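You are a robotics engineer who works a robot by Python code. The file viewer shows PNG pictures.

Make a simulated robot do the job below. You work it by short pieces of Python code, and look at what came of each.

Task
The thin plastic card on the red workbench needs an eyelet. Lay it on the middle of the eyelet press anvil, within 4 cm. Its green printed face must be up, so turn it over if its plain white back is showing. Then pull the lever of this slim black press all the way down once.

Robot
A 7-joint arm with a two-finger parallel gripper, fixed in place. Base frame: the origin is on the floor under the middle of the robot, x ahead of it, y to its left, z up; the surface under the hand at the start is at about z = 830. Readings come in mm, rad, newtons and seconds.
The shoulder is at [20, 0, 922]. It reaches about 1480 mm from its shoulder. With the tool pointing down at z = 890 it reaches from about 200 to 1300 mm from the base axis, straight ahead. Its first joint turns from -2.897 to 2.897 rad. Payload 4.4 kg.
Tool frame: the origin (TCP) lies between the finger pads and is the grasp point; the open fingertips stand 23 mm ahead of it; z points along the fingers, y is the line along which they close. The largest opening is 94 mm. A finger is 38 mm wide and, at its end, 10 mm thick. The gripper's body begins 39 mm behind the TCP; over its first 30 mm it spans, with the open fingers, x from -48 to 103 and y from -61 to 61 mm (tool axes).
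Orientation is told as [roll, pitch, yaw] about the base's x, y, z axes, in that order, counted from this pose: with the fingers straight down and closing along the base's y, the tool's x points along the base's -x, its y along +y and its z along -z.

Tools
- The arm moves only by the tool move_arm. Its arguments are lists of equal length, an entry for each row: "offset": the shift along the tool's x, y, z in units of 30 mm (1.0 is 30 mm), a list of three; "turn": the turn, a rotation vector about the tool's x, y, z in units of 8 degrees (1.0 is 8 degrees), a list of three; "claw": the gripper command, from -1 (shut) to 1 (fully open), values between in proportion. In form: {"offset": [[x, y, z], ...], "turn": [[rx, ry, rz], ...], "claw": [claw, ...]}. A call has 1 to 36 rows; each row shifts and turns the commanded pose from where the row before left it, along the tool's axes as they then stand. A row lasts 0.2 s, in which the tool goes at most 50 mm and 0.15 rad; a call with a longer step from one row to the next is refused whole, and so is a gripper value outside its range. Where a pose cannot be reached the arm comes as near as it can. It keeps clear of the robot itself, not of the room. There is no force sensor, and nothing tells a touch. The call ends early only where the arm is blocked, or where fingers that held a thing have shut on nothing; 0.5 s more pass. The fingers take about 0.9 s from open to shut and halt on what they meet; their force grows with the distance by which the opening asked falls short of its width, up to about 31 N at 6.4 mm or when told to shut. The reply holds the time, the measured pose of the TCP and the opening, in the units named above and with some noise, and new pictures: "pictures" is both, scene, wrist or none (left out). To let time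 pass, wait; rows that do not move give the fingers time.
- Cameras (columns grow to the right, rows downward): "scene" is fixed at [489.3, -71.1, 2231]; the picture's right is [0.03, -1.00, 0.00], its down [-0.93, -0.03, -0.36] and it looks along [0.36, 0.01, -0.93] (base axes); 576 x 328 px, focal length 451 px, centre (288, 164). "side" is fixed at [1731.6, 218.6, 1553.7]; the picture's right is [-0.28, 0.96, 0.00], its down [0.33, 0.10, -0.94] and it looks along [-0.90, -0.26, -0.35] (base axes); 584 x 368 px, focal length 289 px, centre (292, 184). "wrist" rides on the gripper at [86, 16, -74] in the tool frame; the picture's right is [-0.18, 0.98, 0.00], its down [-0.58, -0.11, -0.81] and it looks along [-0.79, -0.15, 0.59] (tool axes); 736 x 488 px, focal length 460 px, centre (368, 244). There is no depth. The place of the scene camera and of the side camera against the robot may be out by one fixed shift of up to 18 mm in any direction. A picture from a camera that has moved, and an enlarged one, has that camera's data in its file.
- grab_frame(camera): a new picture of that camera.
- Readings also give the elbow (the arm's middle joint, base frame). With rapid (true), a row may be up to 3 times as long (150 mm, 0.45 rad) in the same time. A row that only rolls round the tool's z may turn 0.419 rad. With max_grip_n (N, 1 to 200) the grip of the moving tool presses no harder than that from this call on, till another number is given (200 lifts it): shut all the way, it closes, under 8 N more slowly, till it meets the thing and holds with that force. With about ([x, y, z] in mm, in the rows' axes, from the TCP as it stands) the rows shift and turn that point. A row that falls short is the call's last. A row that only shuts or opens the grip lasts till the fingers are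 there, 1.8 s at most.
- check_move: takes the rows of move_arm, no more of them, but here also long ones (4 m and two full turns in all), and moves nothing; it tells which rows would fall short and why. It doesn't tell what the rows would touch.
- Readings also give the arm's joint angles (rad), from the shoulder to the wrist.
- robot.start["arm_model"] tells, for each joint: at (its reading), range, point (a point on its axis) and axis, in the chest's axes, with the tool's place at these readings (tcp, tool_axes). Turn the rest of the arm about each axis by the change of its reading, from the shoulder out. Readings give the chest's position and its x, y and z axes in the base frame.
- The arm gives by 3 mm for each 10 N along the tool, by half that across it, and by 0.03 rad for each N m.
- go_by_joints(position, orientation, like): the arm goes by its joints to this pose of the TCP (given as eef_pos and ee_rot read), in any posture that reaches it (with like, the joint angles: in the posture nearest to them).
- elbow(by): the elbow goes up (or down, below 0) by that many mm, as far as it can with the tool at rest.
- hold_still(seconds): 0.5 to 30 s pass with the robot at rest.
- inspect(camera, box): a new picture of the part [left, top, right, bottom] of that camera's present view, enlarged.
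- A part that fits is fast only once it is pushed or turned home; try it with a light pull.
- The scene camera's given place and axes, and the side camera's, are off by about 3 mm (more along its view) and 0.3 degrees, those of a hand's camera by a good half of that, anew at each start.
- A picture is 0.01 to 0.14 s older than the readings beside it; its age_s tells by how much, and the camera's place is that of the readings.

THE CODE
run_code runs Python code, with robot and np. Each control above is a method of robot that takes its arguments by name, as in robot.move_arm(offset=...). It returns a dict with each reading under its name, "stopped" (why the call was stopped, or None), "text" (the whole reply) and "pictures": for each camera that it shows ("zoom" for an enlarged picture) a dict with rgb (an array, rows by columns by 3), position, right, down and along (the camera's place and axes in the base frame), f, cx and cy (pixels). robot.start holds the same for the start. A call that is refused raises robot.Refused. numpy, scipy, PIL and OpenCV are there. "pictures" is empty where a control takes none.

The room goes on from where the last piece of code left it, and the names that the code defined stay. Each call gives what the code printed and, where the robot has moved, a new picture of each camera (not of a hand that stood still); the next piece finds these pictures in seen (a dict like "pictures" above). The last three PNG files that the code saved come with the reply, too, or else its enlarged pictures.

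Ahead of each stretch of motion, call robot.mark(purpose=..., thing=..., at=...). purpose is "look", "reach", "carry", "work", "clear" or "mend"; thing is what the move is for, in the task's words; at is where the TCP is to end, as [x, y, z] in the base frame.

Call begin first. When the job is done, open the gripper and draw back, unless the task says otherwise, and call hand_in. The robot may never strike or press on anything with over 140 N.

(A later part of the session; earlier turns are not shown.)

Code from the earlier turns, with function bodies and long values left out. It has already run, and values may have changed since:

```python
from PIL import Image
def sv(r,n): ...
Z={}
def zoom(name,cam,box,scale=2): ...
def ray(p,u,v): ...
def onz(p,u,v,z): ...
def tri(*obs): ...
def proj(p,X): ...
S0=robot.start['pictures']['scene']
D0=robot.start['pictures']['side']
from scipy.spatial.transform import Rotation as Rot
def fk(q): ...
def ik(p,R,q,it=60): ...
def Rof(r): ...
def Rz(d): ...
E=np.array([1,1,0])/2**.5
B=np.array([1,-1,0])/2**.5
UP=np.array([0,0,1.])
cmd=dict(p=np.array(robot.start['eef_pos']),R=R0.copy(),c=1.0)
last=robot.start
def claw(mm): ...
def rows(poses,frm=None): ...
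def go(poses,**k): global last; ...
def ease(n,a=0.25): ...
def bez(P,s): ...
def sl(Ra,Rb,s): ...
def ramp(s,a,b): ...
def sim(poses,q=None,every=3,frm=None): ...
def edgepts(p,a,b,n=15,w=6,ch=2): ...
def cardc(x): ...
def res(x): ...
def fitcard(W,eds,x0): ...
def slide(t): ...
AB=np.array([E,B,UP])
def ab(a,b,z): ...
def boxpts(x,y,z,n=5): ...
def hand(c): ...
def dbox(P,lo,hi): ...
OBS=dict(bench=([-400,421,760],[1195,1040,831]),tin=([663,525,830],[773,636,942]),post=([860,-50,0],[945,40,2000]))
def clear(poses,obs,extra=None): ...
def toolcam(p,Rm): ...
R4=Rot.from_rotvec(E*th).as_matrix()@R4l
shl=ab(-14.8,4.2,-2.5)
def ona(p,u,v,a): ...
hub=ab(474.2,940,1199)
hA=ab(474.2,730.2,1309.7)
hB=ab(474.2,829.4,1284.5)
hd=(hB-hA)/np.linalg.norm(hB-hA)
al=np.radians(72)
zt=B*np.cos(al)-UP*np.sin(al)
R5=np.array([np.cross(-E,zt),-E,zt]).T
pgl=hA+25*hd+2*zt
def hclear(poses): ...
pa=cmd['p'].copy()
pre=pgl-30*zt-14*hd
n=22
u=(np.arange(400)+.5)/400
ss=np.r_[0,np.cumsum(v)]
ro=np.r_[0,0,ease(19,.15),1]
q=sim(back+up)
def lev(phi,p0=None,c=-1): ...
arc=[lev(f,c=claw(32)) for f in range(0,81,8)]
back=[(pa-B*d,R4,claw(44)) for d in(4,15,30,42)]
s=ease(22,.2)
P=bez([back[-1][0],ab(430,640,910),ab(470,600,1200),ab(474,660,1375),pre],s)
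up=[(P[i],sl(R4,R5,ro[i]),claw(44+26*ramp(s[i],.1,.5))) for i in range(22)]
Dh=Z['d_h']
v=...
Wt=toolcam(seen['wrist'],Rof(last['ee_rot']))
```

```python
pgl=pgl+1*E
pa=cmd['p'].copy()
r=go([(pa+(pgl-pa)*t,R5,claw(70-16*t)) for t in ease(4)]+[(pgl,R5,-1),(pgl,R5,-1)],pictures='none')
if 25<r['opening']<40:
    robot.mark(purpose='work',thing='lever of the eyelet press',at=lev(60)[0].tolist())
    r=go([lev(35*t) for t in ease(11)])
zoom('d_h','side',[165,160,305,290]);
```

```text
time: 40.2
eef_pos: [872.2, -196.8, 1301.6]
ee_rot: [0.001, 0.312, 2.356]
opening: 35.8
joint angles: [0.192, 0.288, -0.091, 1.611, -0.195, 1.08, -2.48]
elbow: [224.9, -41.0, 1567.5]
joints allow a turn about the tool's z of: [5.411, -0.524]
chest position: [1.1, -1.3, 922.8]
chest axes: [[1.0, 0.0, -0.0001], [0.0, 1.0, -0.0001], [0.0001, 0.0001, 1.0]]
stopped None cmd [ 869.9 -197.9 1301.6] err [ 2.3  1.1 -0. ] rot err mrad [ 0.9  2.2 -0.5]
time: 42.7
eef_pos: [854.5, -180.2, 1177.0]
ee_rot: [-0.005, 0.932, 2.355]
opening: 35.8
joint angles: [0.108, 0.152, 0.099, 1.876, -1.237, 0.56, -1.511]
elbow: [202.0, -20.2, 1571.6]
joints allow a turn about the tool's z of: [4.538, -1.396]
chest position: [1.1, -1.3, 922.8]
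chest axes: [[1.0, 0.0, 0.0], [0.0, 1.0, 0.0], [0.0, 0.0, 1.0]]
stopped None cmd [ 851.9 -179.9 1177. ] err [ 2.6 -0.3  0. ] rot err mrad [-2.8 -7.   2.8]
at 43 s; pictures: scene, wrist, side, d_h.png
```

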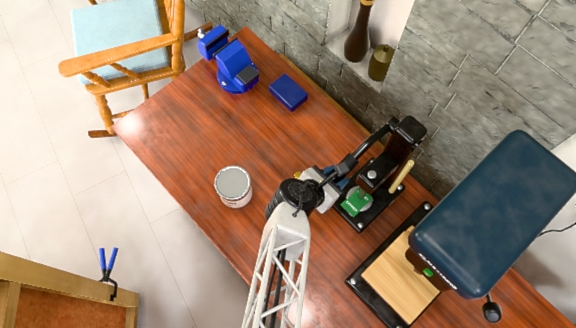

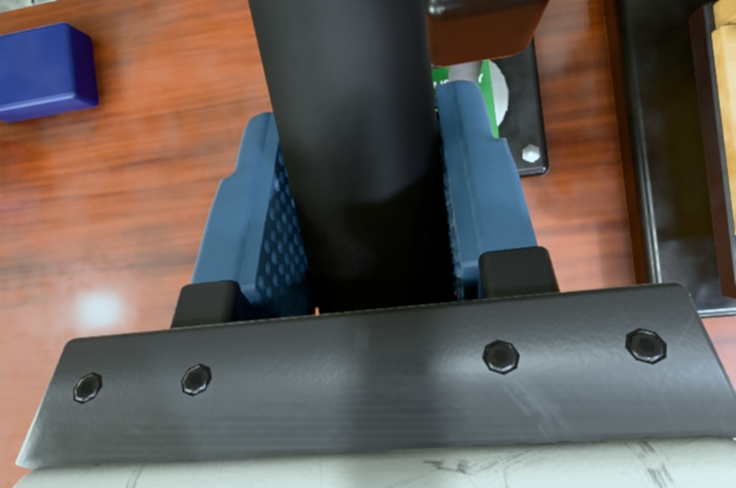

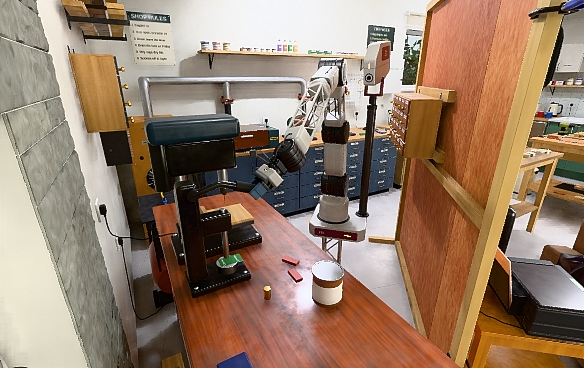

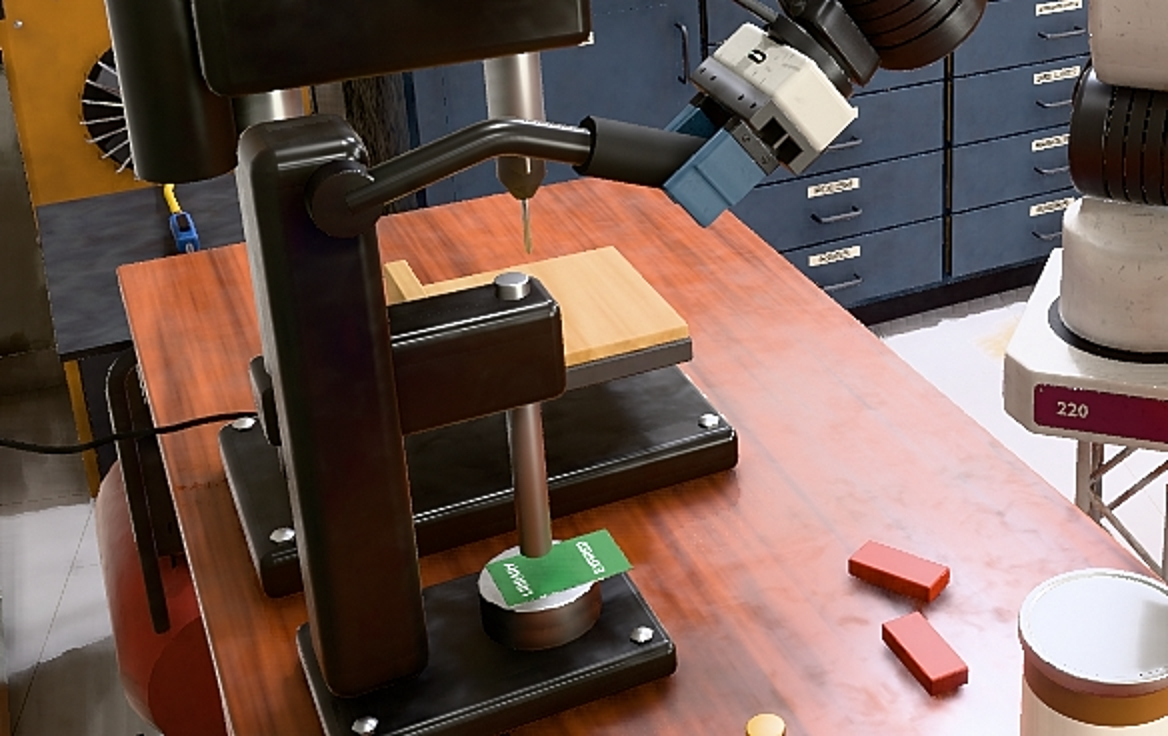

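```python
def ramz(p,u,v):
    # lowest silhouette point of the ram: near side of its rim
    o,d=ray(p,u,v);c=np.array([905,-279.4]);h=np.linalg.norm(c-o[:2])-11.5
    return o[2]+d[2]*h/np.linalg.norm(d[:2])
print(ramz(Z['d_anv'],541,250),ramz(Z['d_h'],536,557))
def levang(p,top,bot):
    m=(ona(p,*top,489)+ona(p,*bot,489))/2;return np.degrees(np.arctan2(m[2]-1199,940-m[1])),np.hypot(m[2]-1199,940-m[1])
print(levang(Z['d_lev'],(610,180),(648,273)),levang(Z['d_h'],(592,116),(583,176)))
zoom('d_anv2','side',[180,230,280,300]);
```

```text
933.5412183692757 913.0845591486866
(np.float64(37.67149670141967), np.float64(139.78278548200117)) (np.float64(2.752035641633813), np.float64(141.10312734328605))
at 43 s; pictures: d_anv2.png
```

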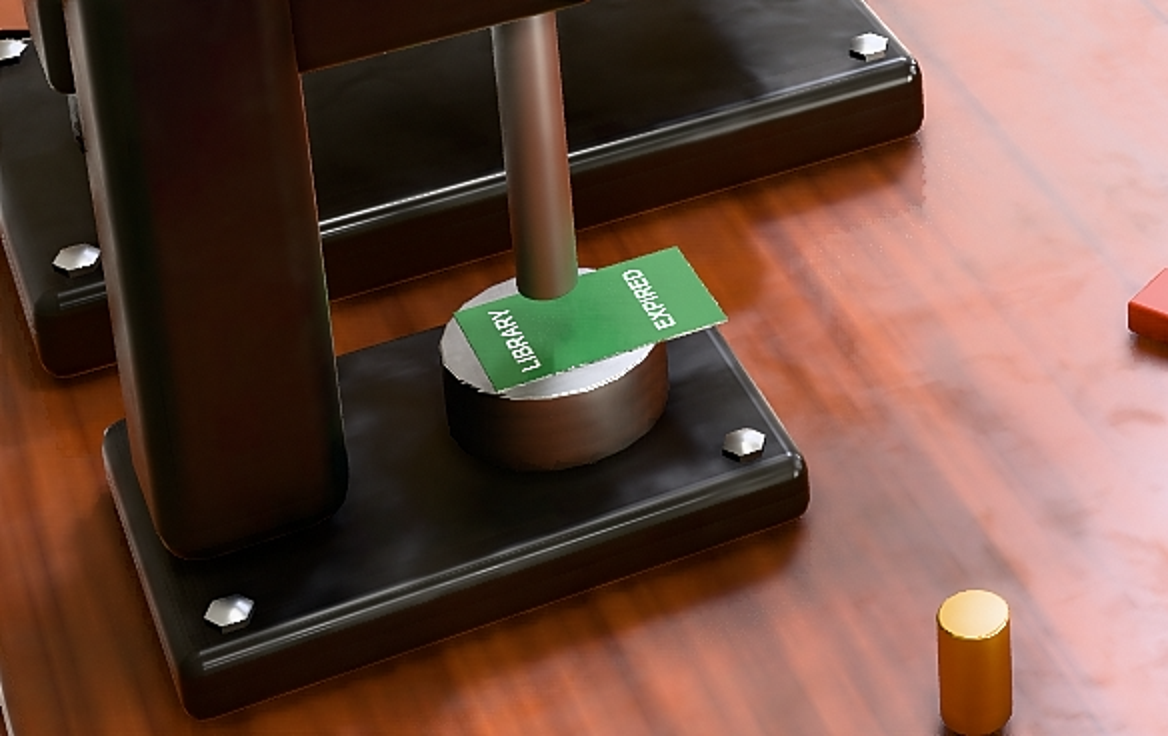

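```python
r=go([lev(35+29*t) for t in ease(10)])
def tcpang(r):
    m=AB@np.array(r['eef_pos']);m0=AB@pgl
    return np.degrees(np.arctan2(m0[2]-1199,940-m0[1])-np.arctan2(m[2]-1199,940-m[1]))
print('tcp angle',tcpang(r))
zoom('d_h','side',[165,160,305,290]);zoom('d_anv2','side',[180,230,280,300]);zoom('s_h','scene',[318,150,414,225]);
```

```text
time: 45.0
eef_pos: [879.2, -204.9, 1081.5]
ee_rot: [-0.017, 1.44, 2.343]
opening: 35.8
joint angles: [0.11, 0.162, 0.382, 1.831, -2.218, 0.885, -0.59]
elbow: [292.6, -33.7, 1519.1]
joints allow a turn about the tool's z of: [3.665, -2.443]
chest position: [1.1, -1.3, 922.8]
chest axes: [[1.0, 0.0001, 0.0001], [-0.0001, 1.0, 0.0], [-0.0001, 0.0, 1.0]]
stopped None cmd [ 878.1 -206.1 1077.8] err [1.1 1.2 3.7] rot err mrad [-4.7 -7.8  3.7]
tcp angle 63.147554162252675
at 45 s; pictures: scene, wrist, side, d_h.png, d_anv2.png, s_h.png
```

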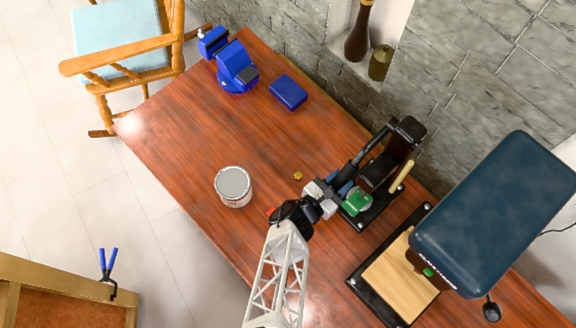

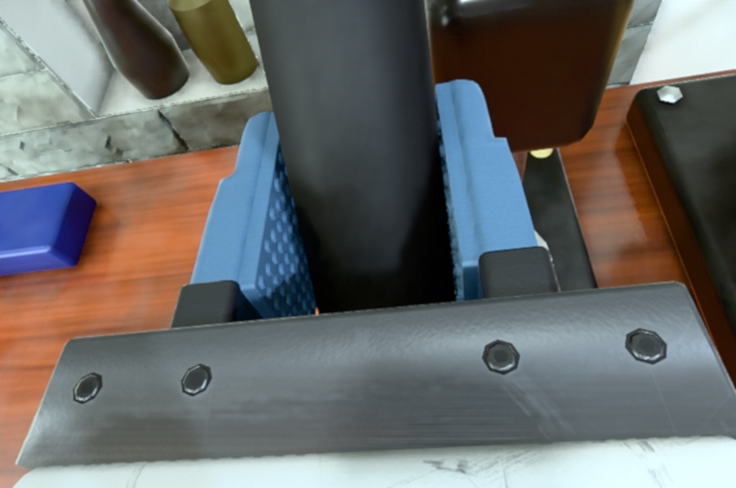

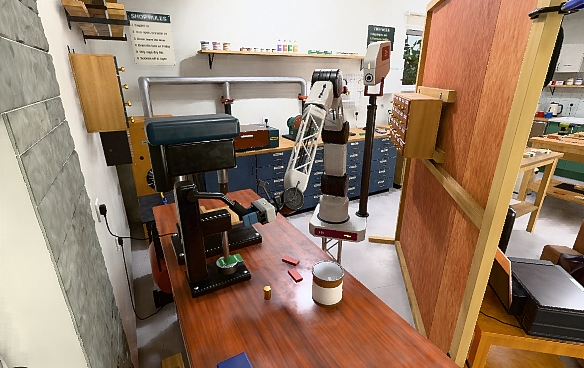

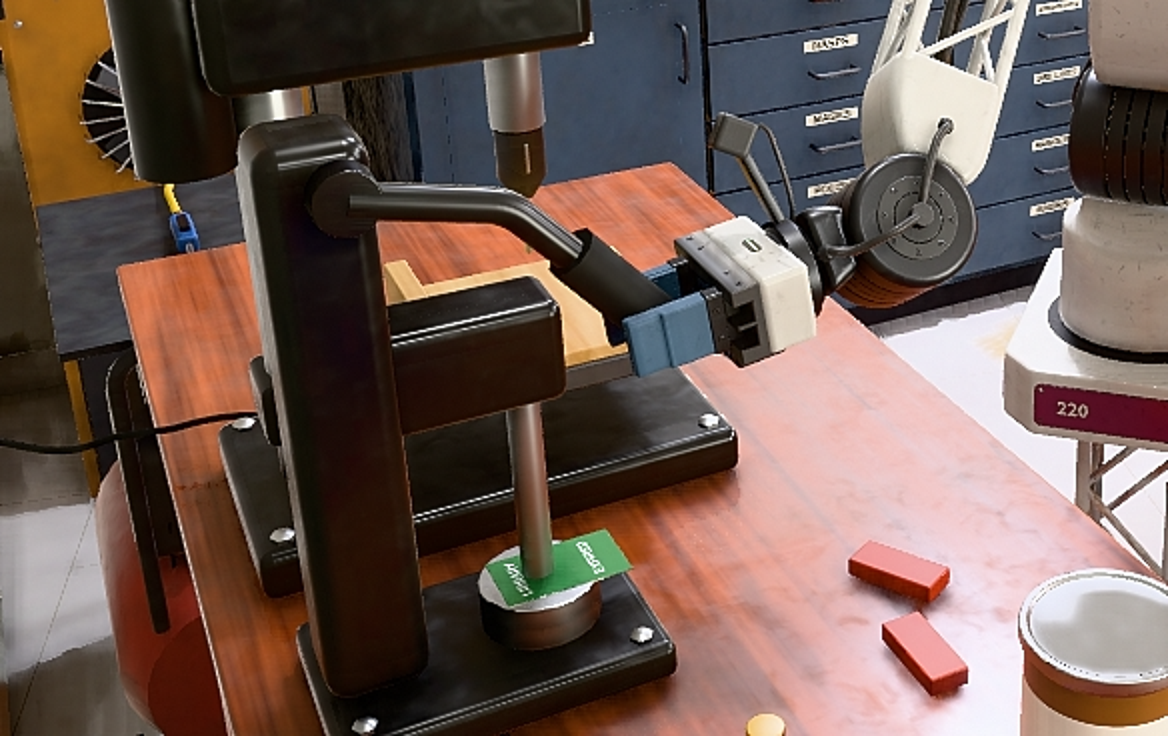

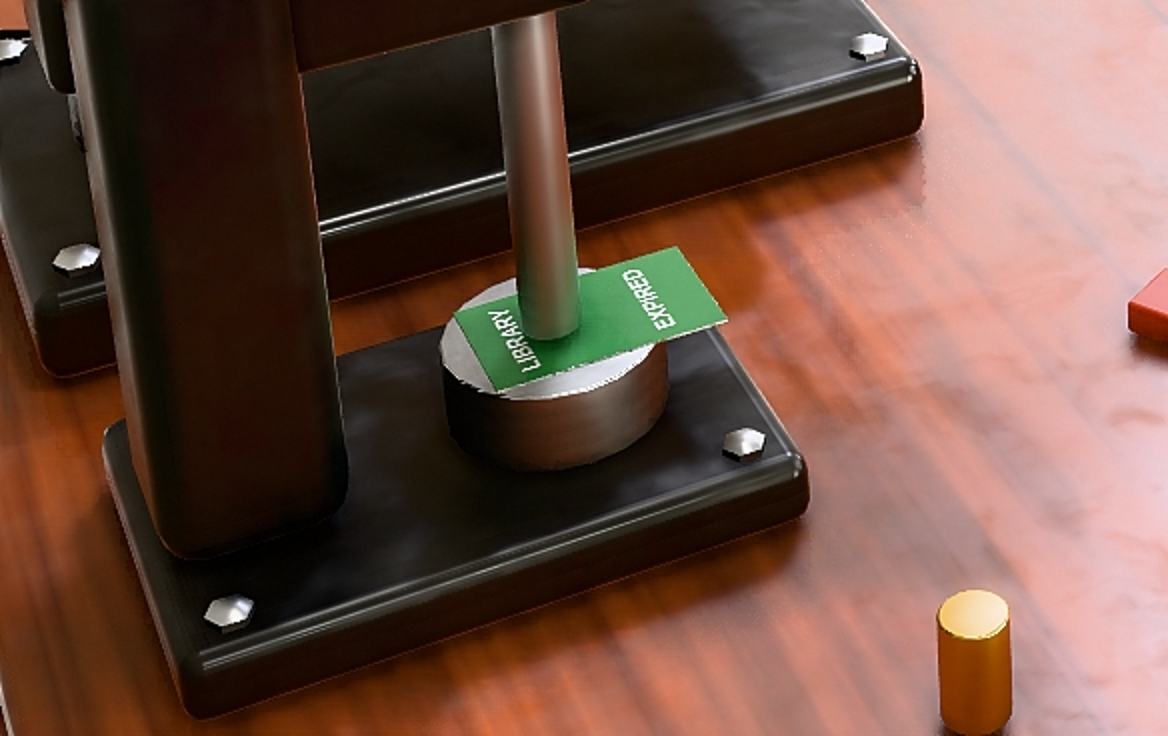

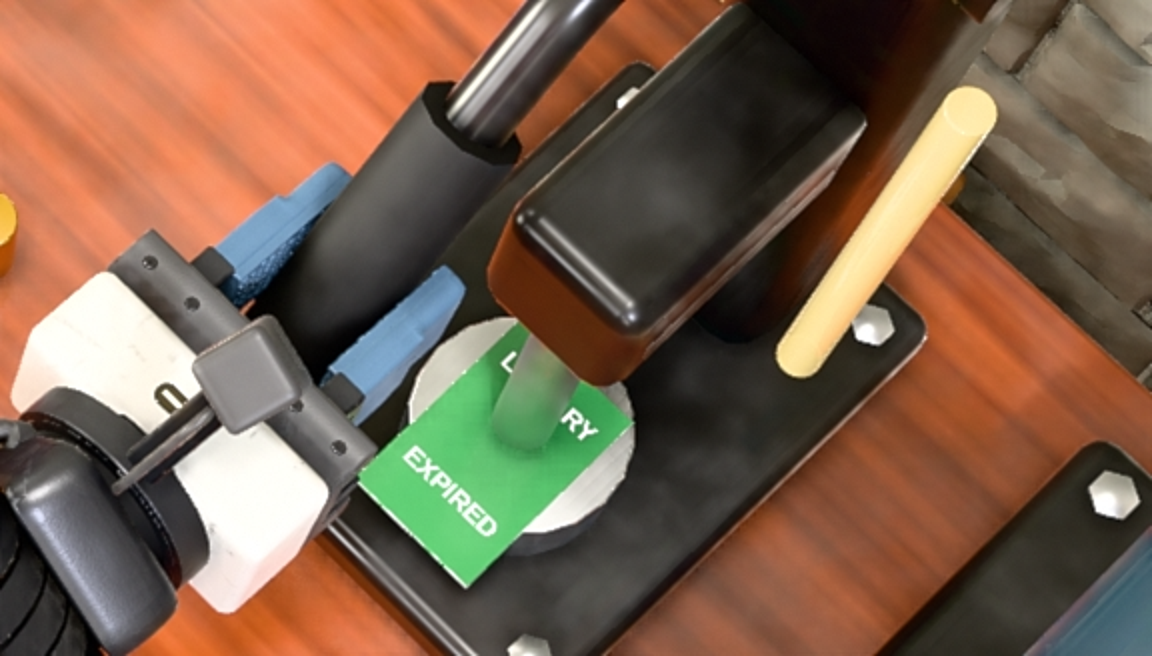

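```python
def ramnow():
    p=zoom('d_ram','side',[208,250,248,275])
    u,v=proj(p,[905+11.5*.856,-279.4+11.5*.516,894])
    rg=p['rgb'].astype(float);return p,u,v
print(ramz(Z['d_anv2'],551,339))
p,u,v=ramnow();Image.fromarray(p['rgb']).save('ram_a.png');Pa=p
r=go([lev(f) for f in(64.8,65.8,66.5,66.5)]);print('tcp angle',tcpang(r))
p,u,v=ramnow();print(u,v)
```

```text
895.9495585646997
time: 45.9
eef_pos: [883.2, -208.7, 1073.1]
ee_rot: [-0.021, 1.481, 2.338]
opening: 35.8
joint angles: [0.113, 0.175, 0.398, 1.82, -2.264, 0.932, -0.552]
elbow: [300.8, -31.4, 1512.8]
joints allow a turn about the tool's z of: [3.665, -2.443]
chest position: [1.0, -1.3, 922.8]
chest axes: [[1.0, 0.0, 0.0001], [0.0, 1.0, 0.0], [-0.0001, 0.0, 1.0]]
stopped None cmd [ 882.  -210.  1070.3] err [1.2 1.3 2.8] rot err mrad [-3.1 -5.7  2.7]
tcp angle 65.89174574687877
544.5416060594789 374.96176580867746
at 46 s; pictures: scene, wrist, side, ram_a.png, d_ram.png
```

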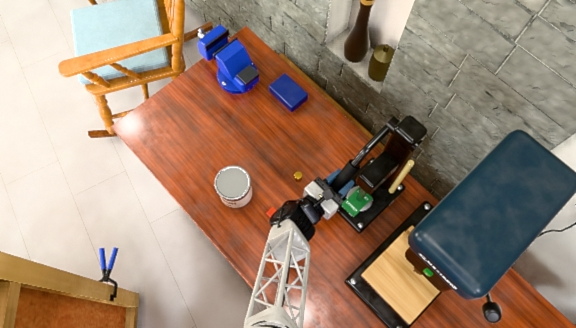

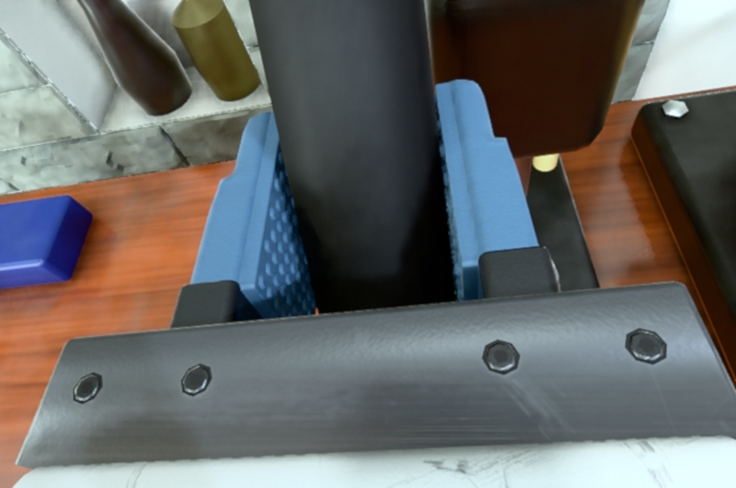

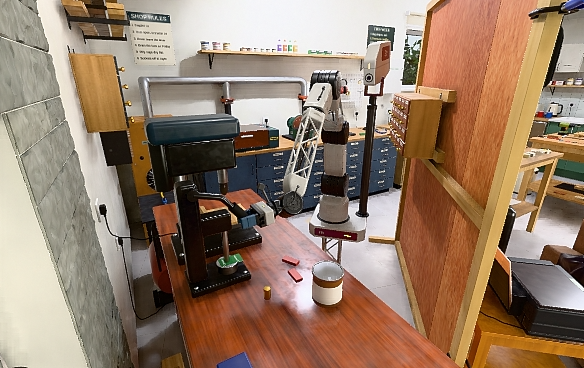

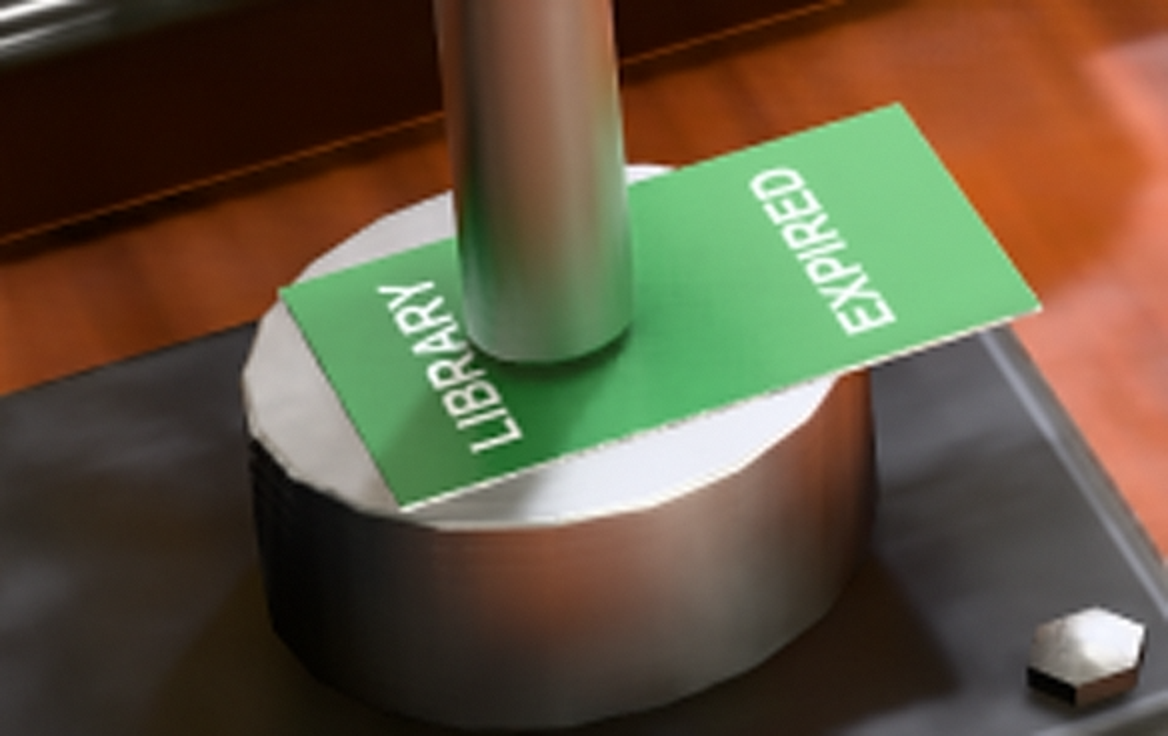

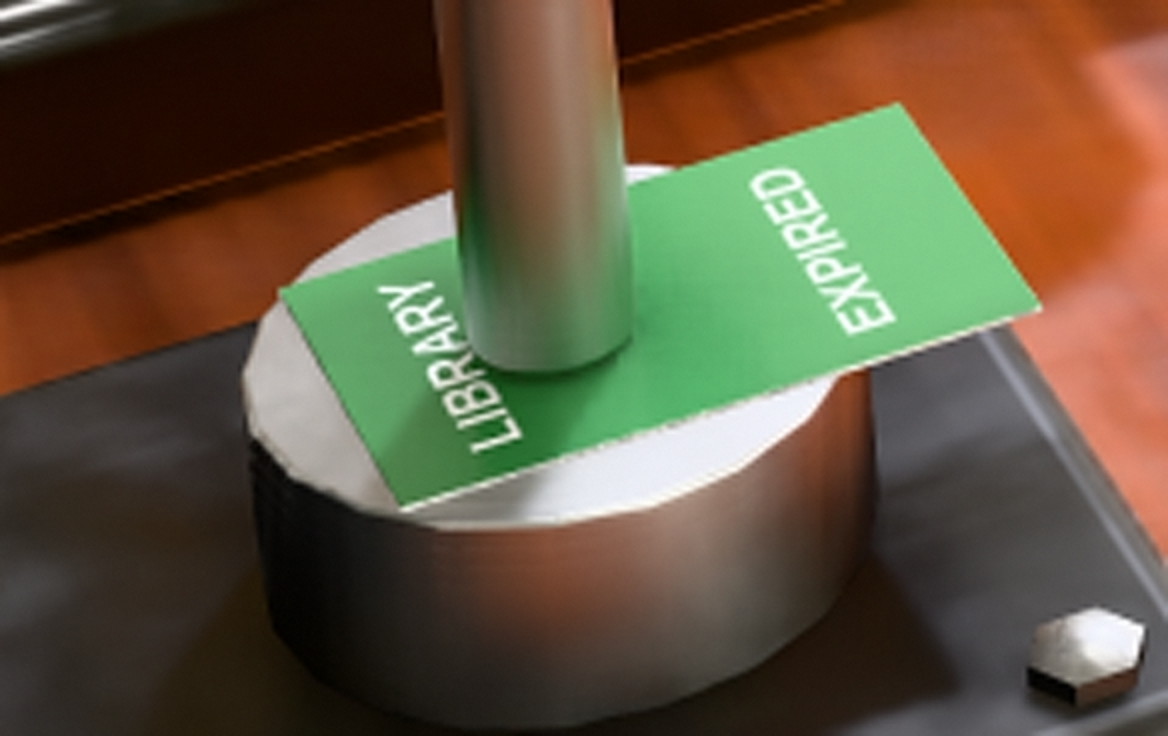

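```python
def ramv(p):return edgepts(p,(530,375),(560,375),7,w=25,ch=0)[:,1].mean()
print(ramv(Pa),ramv(p))
r=go([lev(f) for f in(67.4,68.4,69.2,69.2)]);print('tcp angle',tcpang(r))
p,u,v=ramnow();print(ramv(p));zoom('s_h','scene',[318,150,414,225]);
```

```text
361.1000000000002 370.6571428571431
time: 46.8
eef_pos: [885.7, -209.2, 1068.8]
ee_rot: [-0.027, 1.511, 2.332]
opening: 36.1
joint angles: [0.115, 0.182, 0.407, 1.815, -2.288, 0.96, -0.532]
elbow: [306.3, -33.4, 1508.9]
joints allow a turn about the tool's z of: [3.665, -2.443]
chest position: [0.9, -1.2, 922.8]
chest axes: [[1.0, 0.0, 0.0002], [0.0, 1.0, -0.0001], [-0.0002, 0.0001, 1.0]]
stopped None cmd [ 886.4 -214.4 1062.6] err [-0.7  5.2  6.2] rot err mrad [8.8 6.6 2.8]
tcp angle 67.17280774225678
375.11428571428604
at 47 s; pictures: scene, wrist, side, d_ram.png, s_h.png
```

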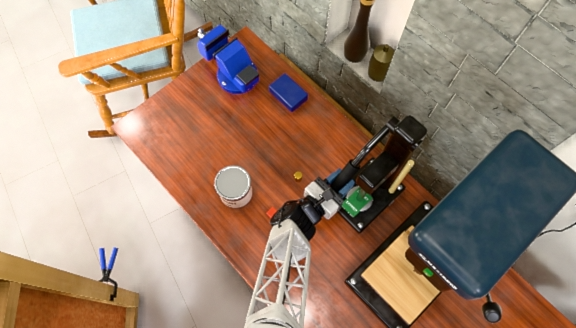

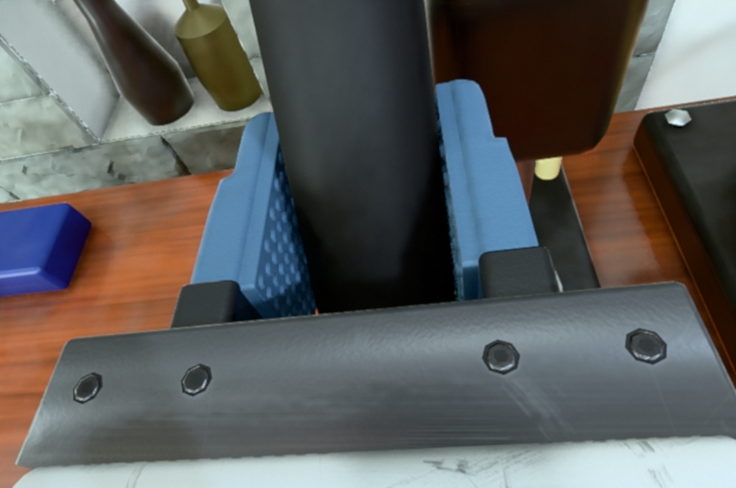

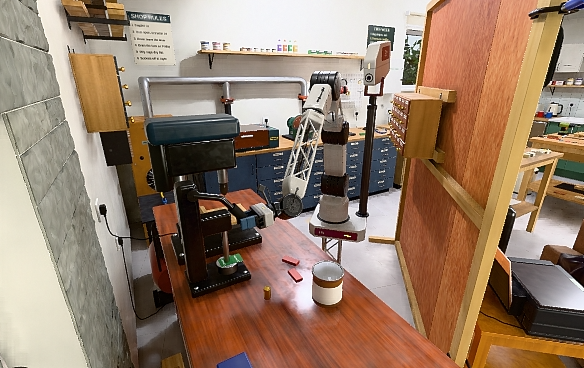

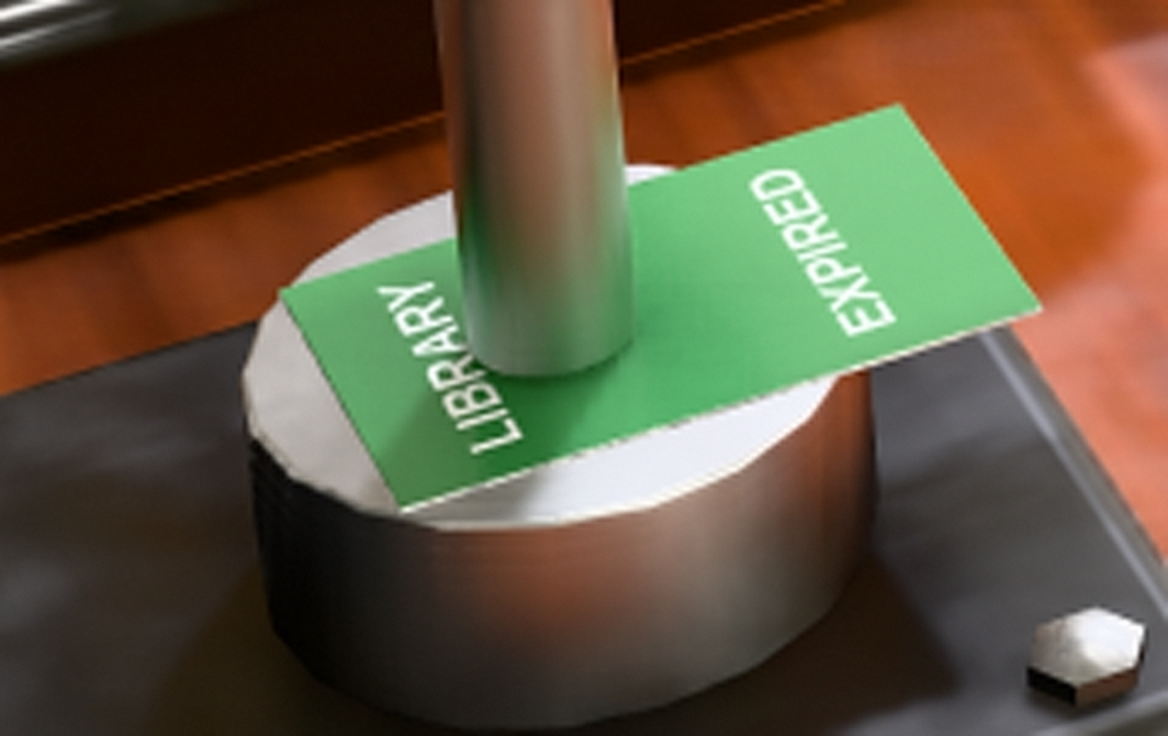

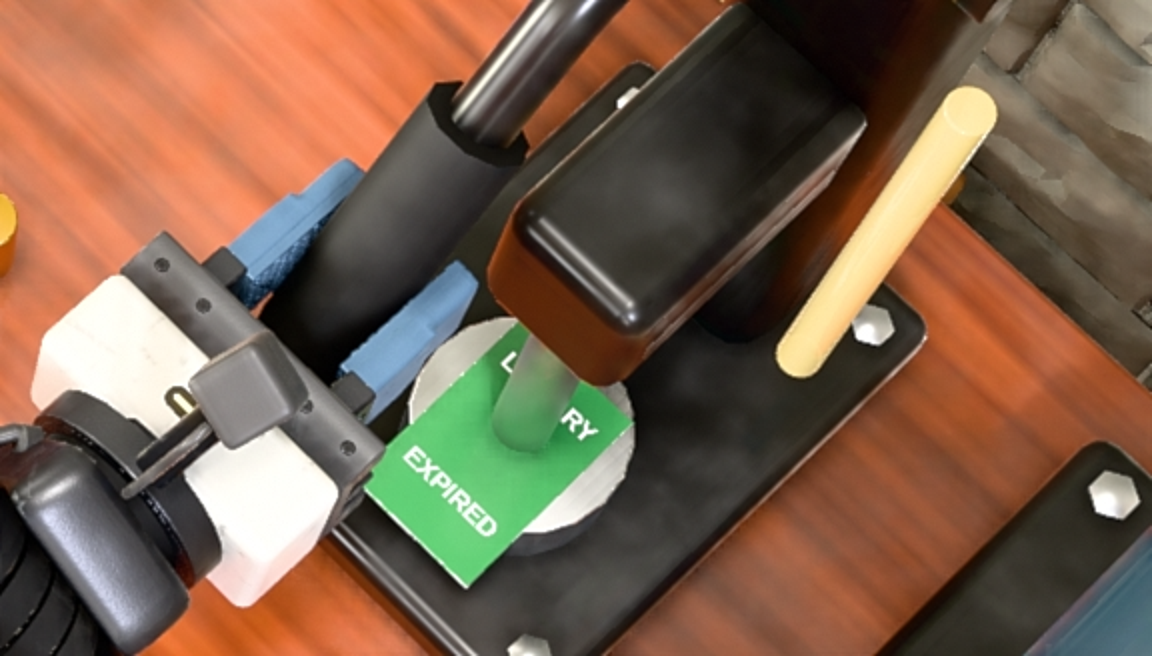

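```python
r=go([lev(f) for f in(69.7,70.2,70.2)]);print('tcp angle',tcpang(r))
p,u,v=ramnow();print(ramv(p))
```

```text
time: 47.6
eef_pos: [886.2, -212.0, 1067.6]
ee_rot: [-0.084, 1.533, 2.277]
opening: 36.1
joint angles: [0.117, 0.185, 0.414, 1.812, -2.309, 0.984, -0.513]
elbow: [310.6, -37.6, 1505.2]
joints allow a turn about the tool's z of: [3.665, -2.443]
chest position: [0.9, -1.2, 922.8]
chest axes: [[1.0, 0.0, 0.0002], [0.0, 1.0, -0.0001], [-0.0002, 0.0001, 1.0]]
stopped None cmd [ 888.1 -216.1 1059.8] err [-1.9  4.1  7.8] rot err mrad [6.7 2.2 4.8]
tcp angle 67.82439412024193
375.22857142857174
at 48 s; pictures: scene, wrist, side, d_ram.png
```

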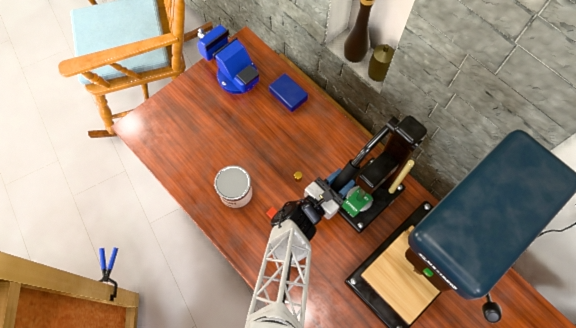

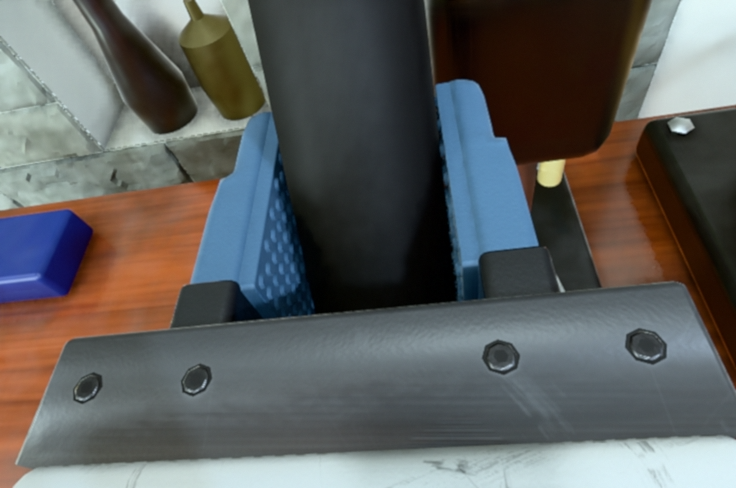

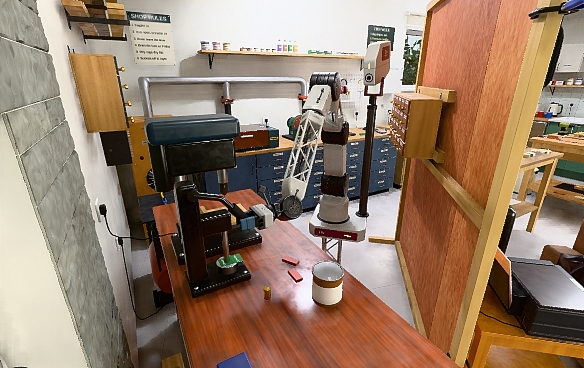

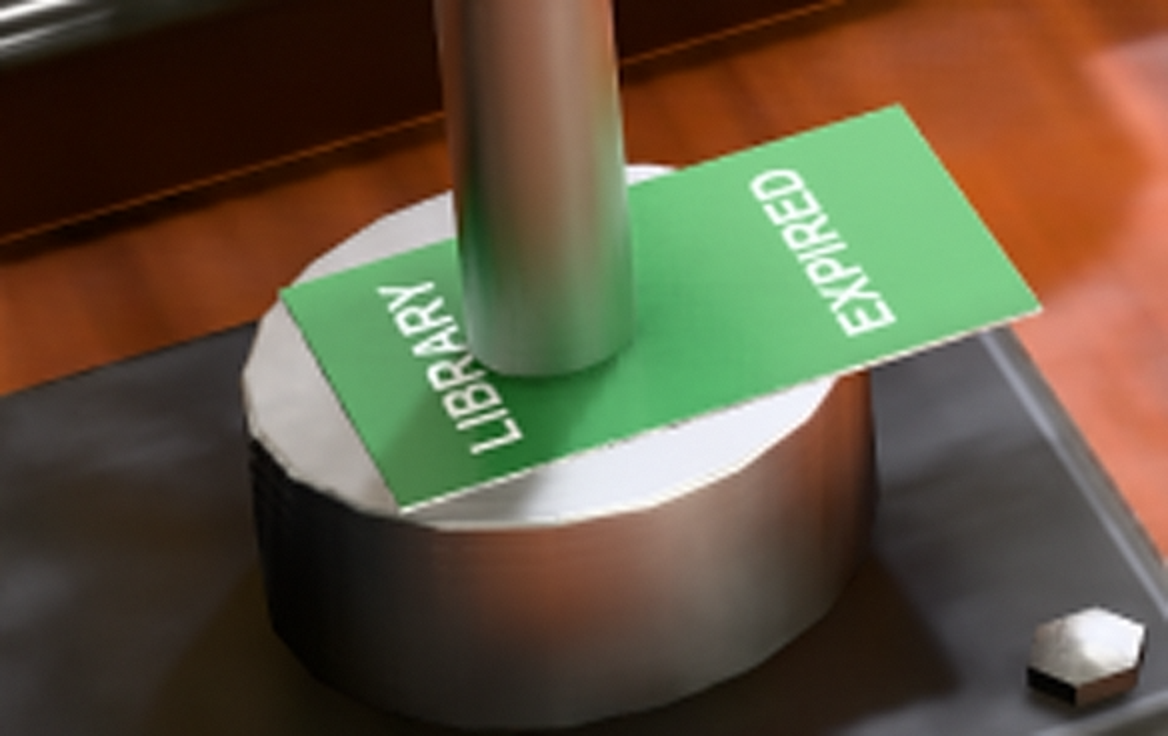

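```python
robot.mark(purpose='work',thing='lever of the eyelet press',at=lev(0.8)[0].tolist())
r=go([lev(70.2-69.4*t) for t in ease(16)]);print('tcp angle',tcpang(r))
zoom('d_lev2','side',[165,140,275,220]);ramnow();
```

```text
time: 50.9
eef_pos: [868.5, -194.0, 1298.7]
ee_rot: [-0.002, 0.324, 2.355]
opening: 36.2
joint angles: [0.188, 0.271, -0.068, 1.611, -0.206, 1.065, -2.47]
elbow: [220.9, -39.2, 1568.3]
joints allow a turn about the tool's z of: [5.411, -0.524]
chest position: [1.0, -1.2, 922.8]
chest axes: [[1.0, 0.0001, 0.0], [-0.0001, 1.0, -0.0001], [0.0, 0.0001, 1.0]]
stopped None cmd [ 868.9 -196.9 1299.1] err [-0.4  2.9 -0.4] rot err mrad [ 4.3  1.6 -0.6]
tcp angle 1.1790261977794694
at 51 s; pictures: scene, wrist, side, d_lev2.png, d_ram.png
```

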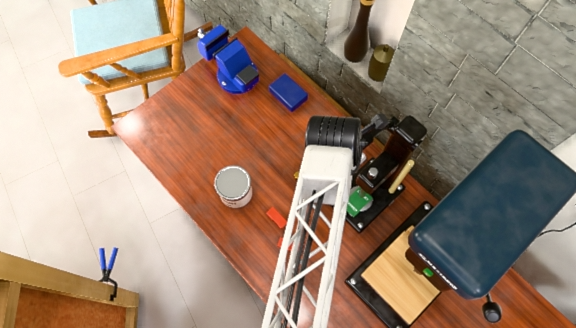

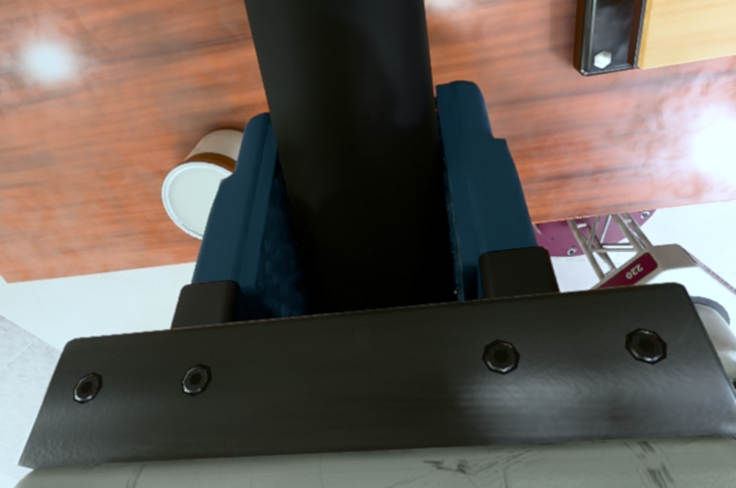

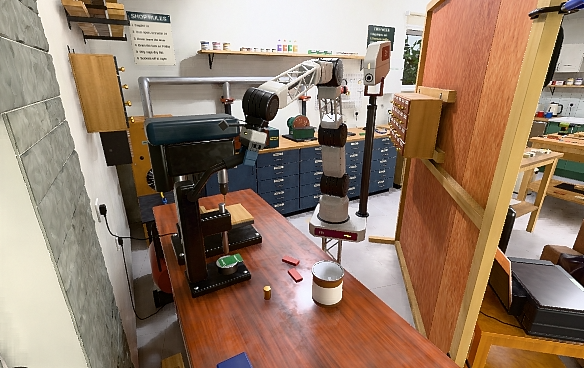

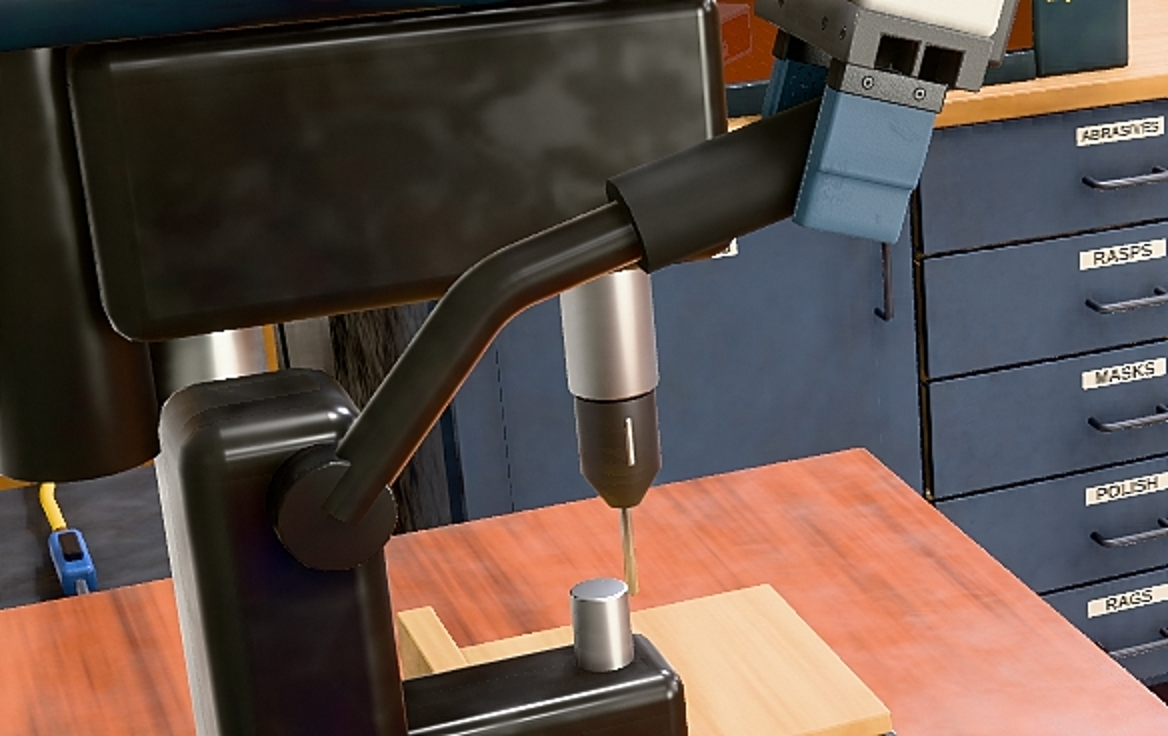

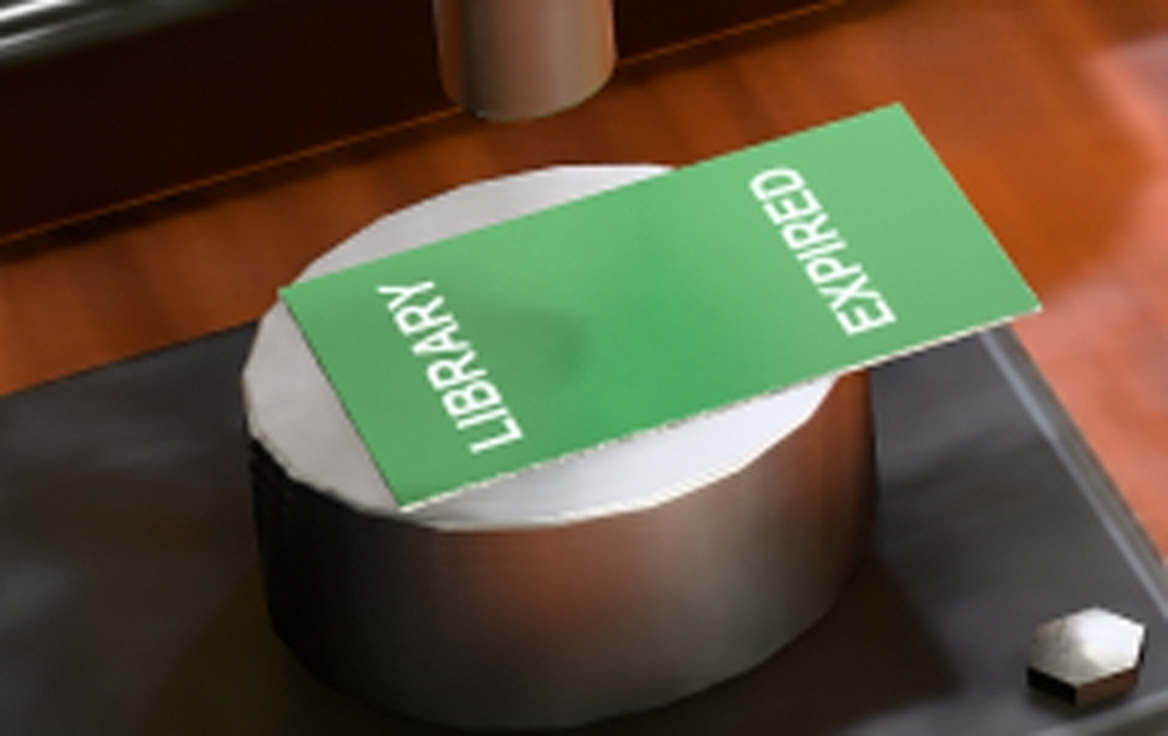

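```python
pa=cmd['p'].copy();Ra=cmd['R'].copy();pe=pa+ab(10,-110,80)
robot.mark(purpose='clear',thing='lever of the eyelet press',at=pe.tolist())
r=go([(pa,Ra,claw(60))]+[(pa+(pe-pa)*t,Ra,1) for t in ease(7)])
p,u,v=ramnow()
K=np.array([onz(p,*uv,891.8) for uv in[(279,291),(403,509),(1041,307),(898,103)]]);print('card-anvil',K.mean(0)-[904.6,-279.3,890.8])
zoom('s_h','scene',[318,170,414,235])
Image.fromarray(np.vstack([np.hstack([S0['rgb'],robot.grab_frame(camera='scene')['pictures']['scene']['rgb']]),np.hstack([D0['rgb'][:,:576],robot.grab_frame(camera='side')['pictures']['side']['rgb'][:,:576]])])).save('cmp.png')
```

```text
time: 53.5
eef_pos: [798.8, -111.6, 1380.1]
ee_rot: [-0.002, 0.328, 2.356]
opening: 93.8
joint angles: [0.096, 0.147, -0.087, 1.662, -0.223, 1.173, -2.391]
elbow: [136.1, -11.3, 1590.9]
joints allow a turn about the tool's z of: [5.236, -0.524]
chest position: [1.1, -1.3, 922.8]
chest axes: [[1.0, 0.0, 0.0], [0.0, 1.0, 0.0], [0.0, 0.0, 1.0]]
stopped None cmd [ 798.2 -112.  1379.1] err [0.6 0.4 1. ] rot err mrad [ 1.4 -1.3  0.4]
card-anvil [-11.6  10.9   1. ]
at 54 s; pictures: scene, wrist, side, d_ram.png, s_h.png, cmp.png
```

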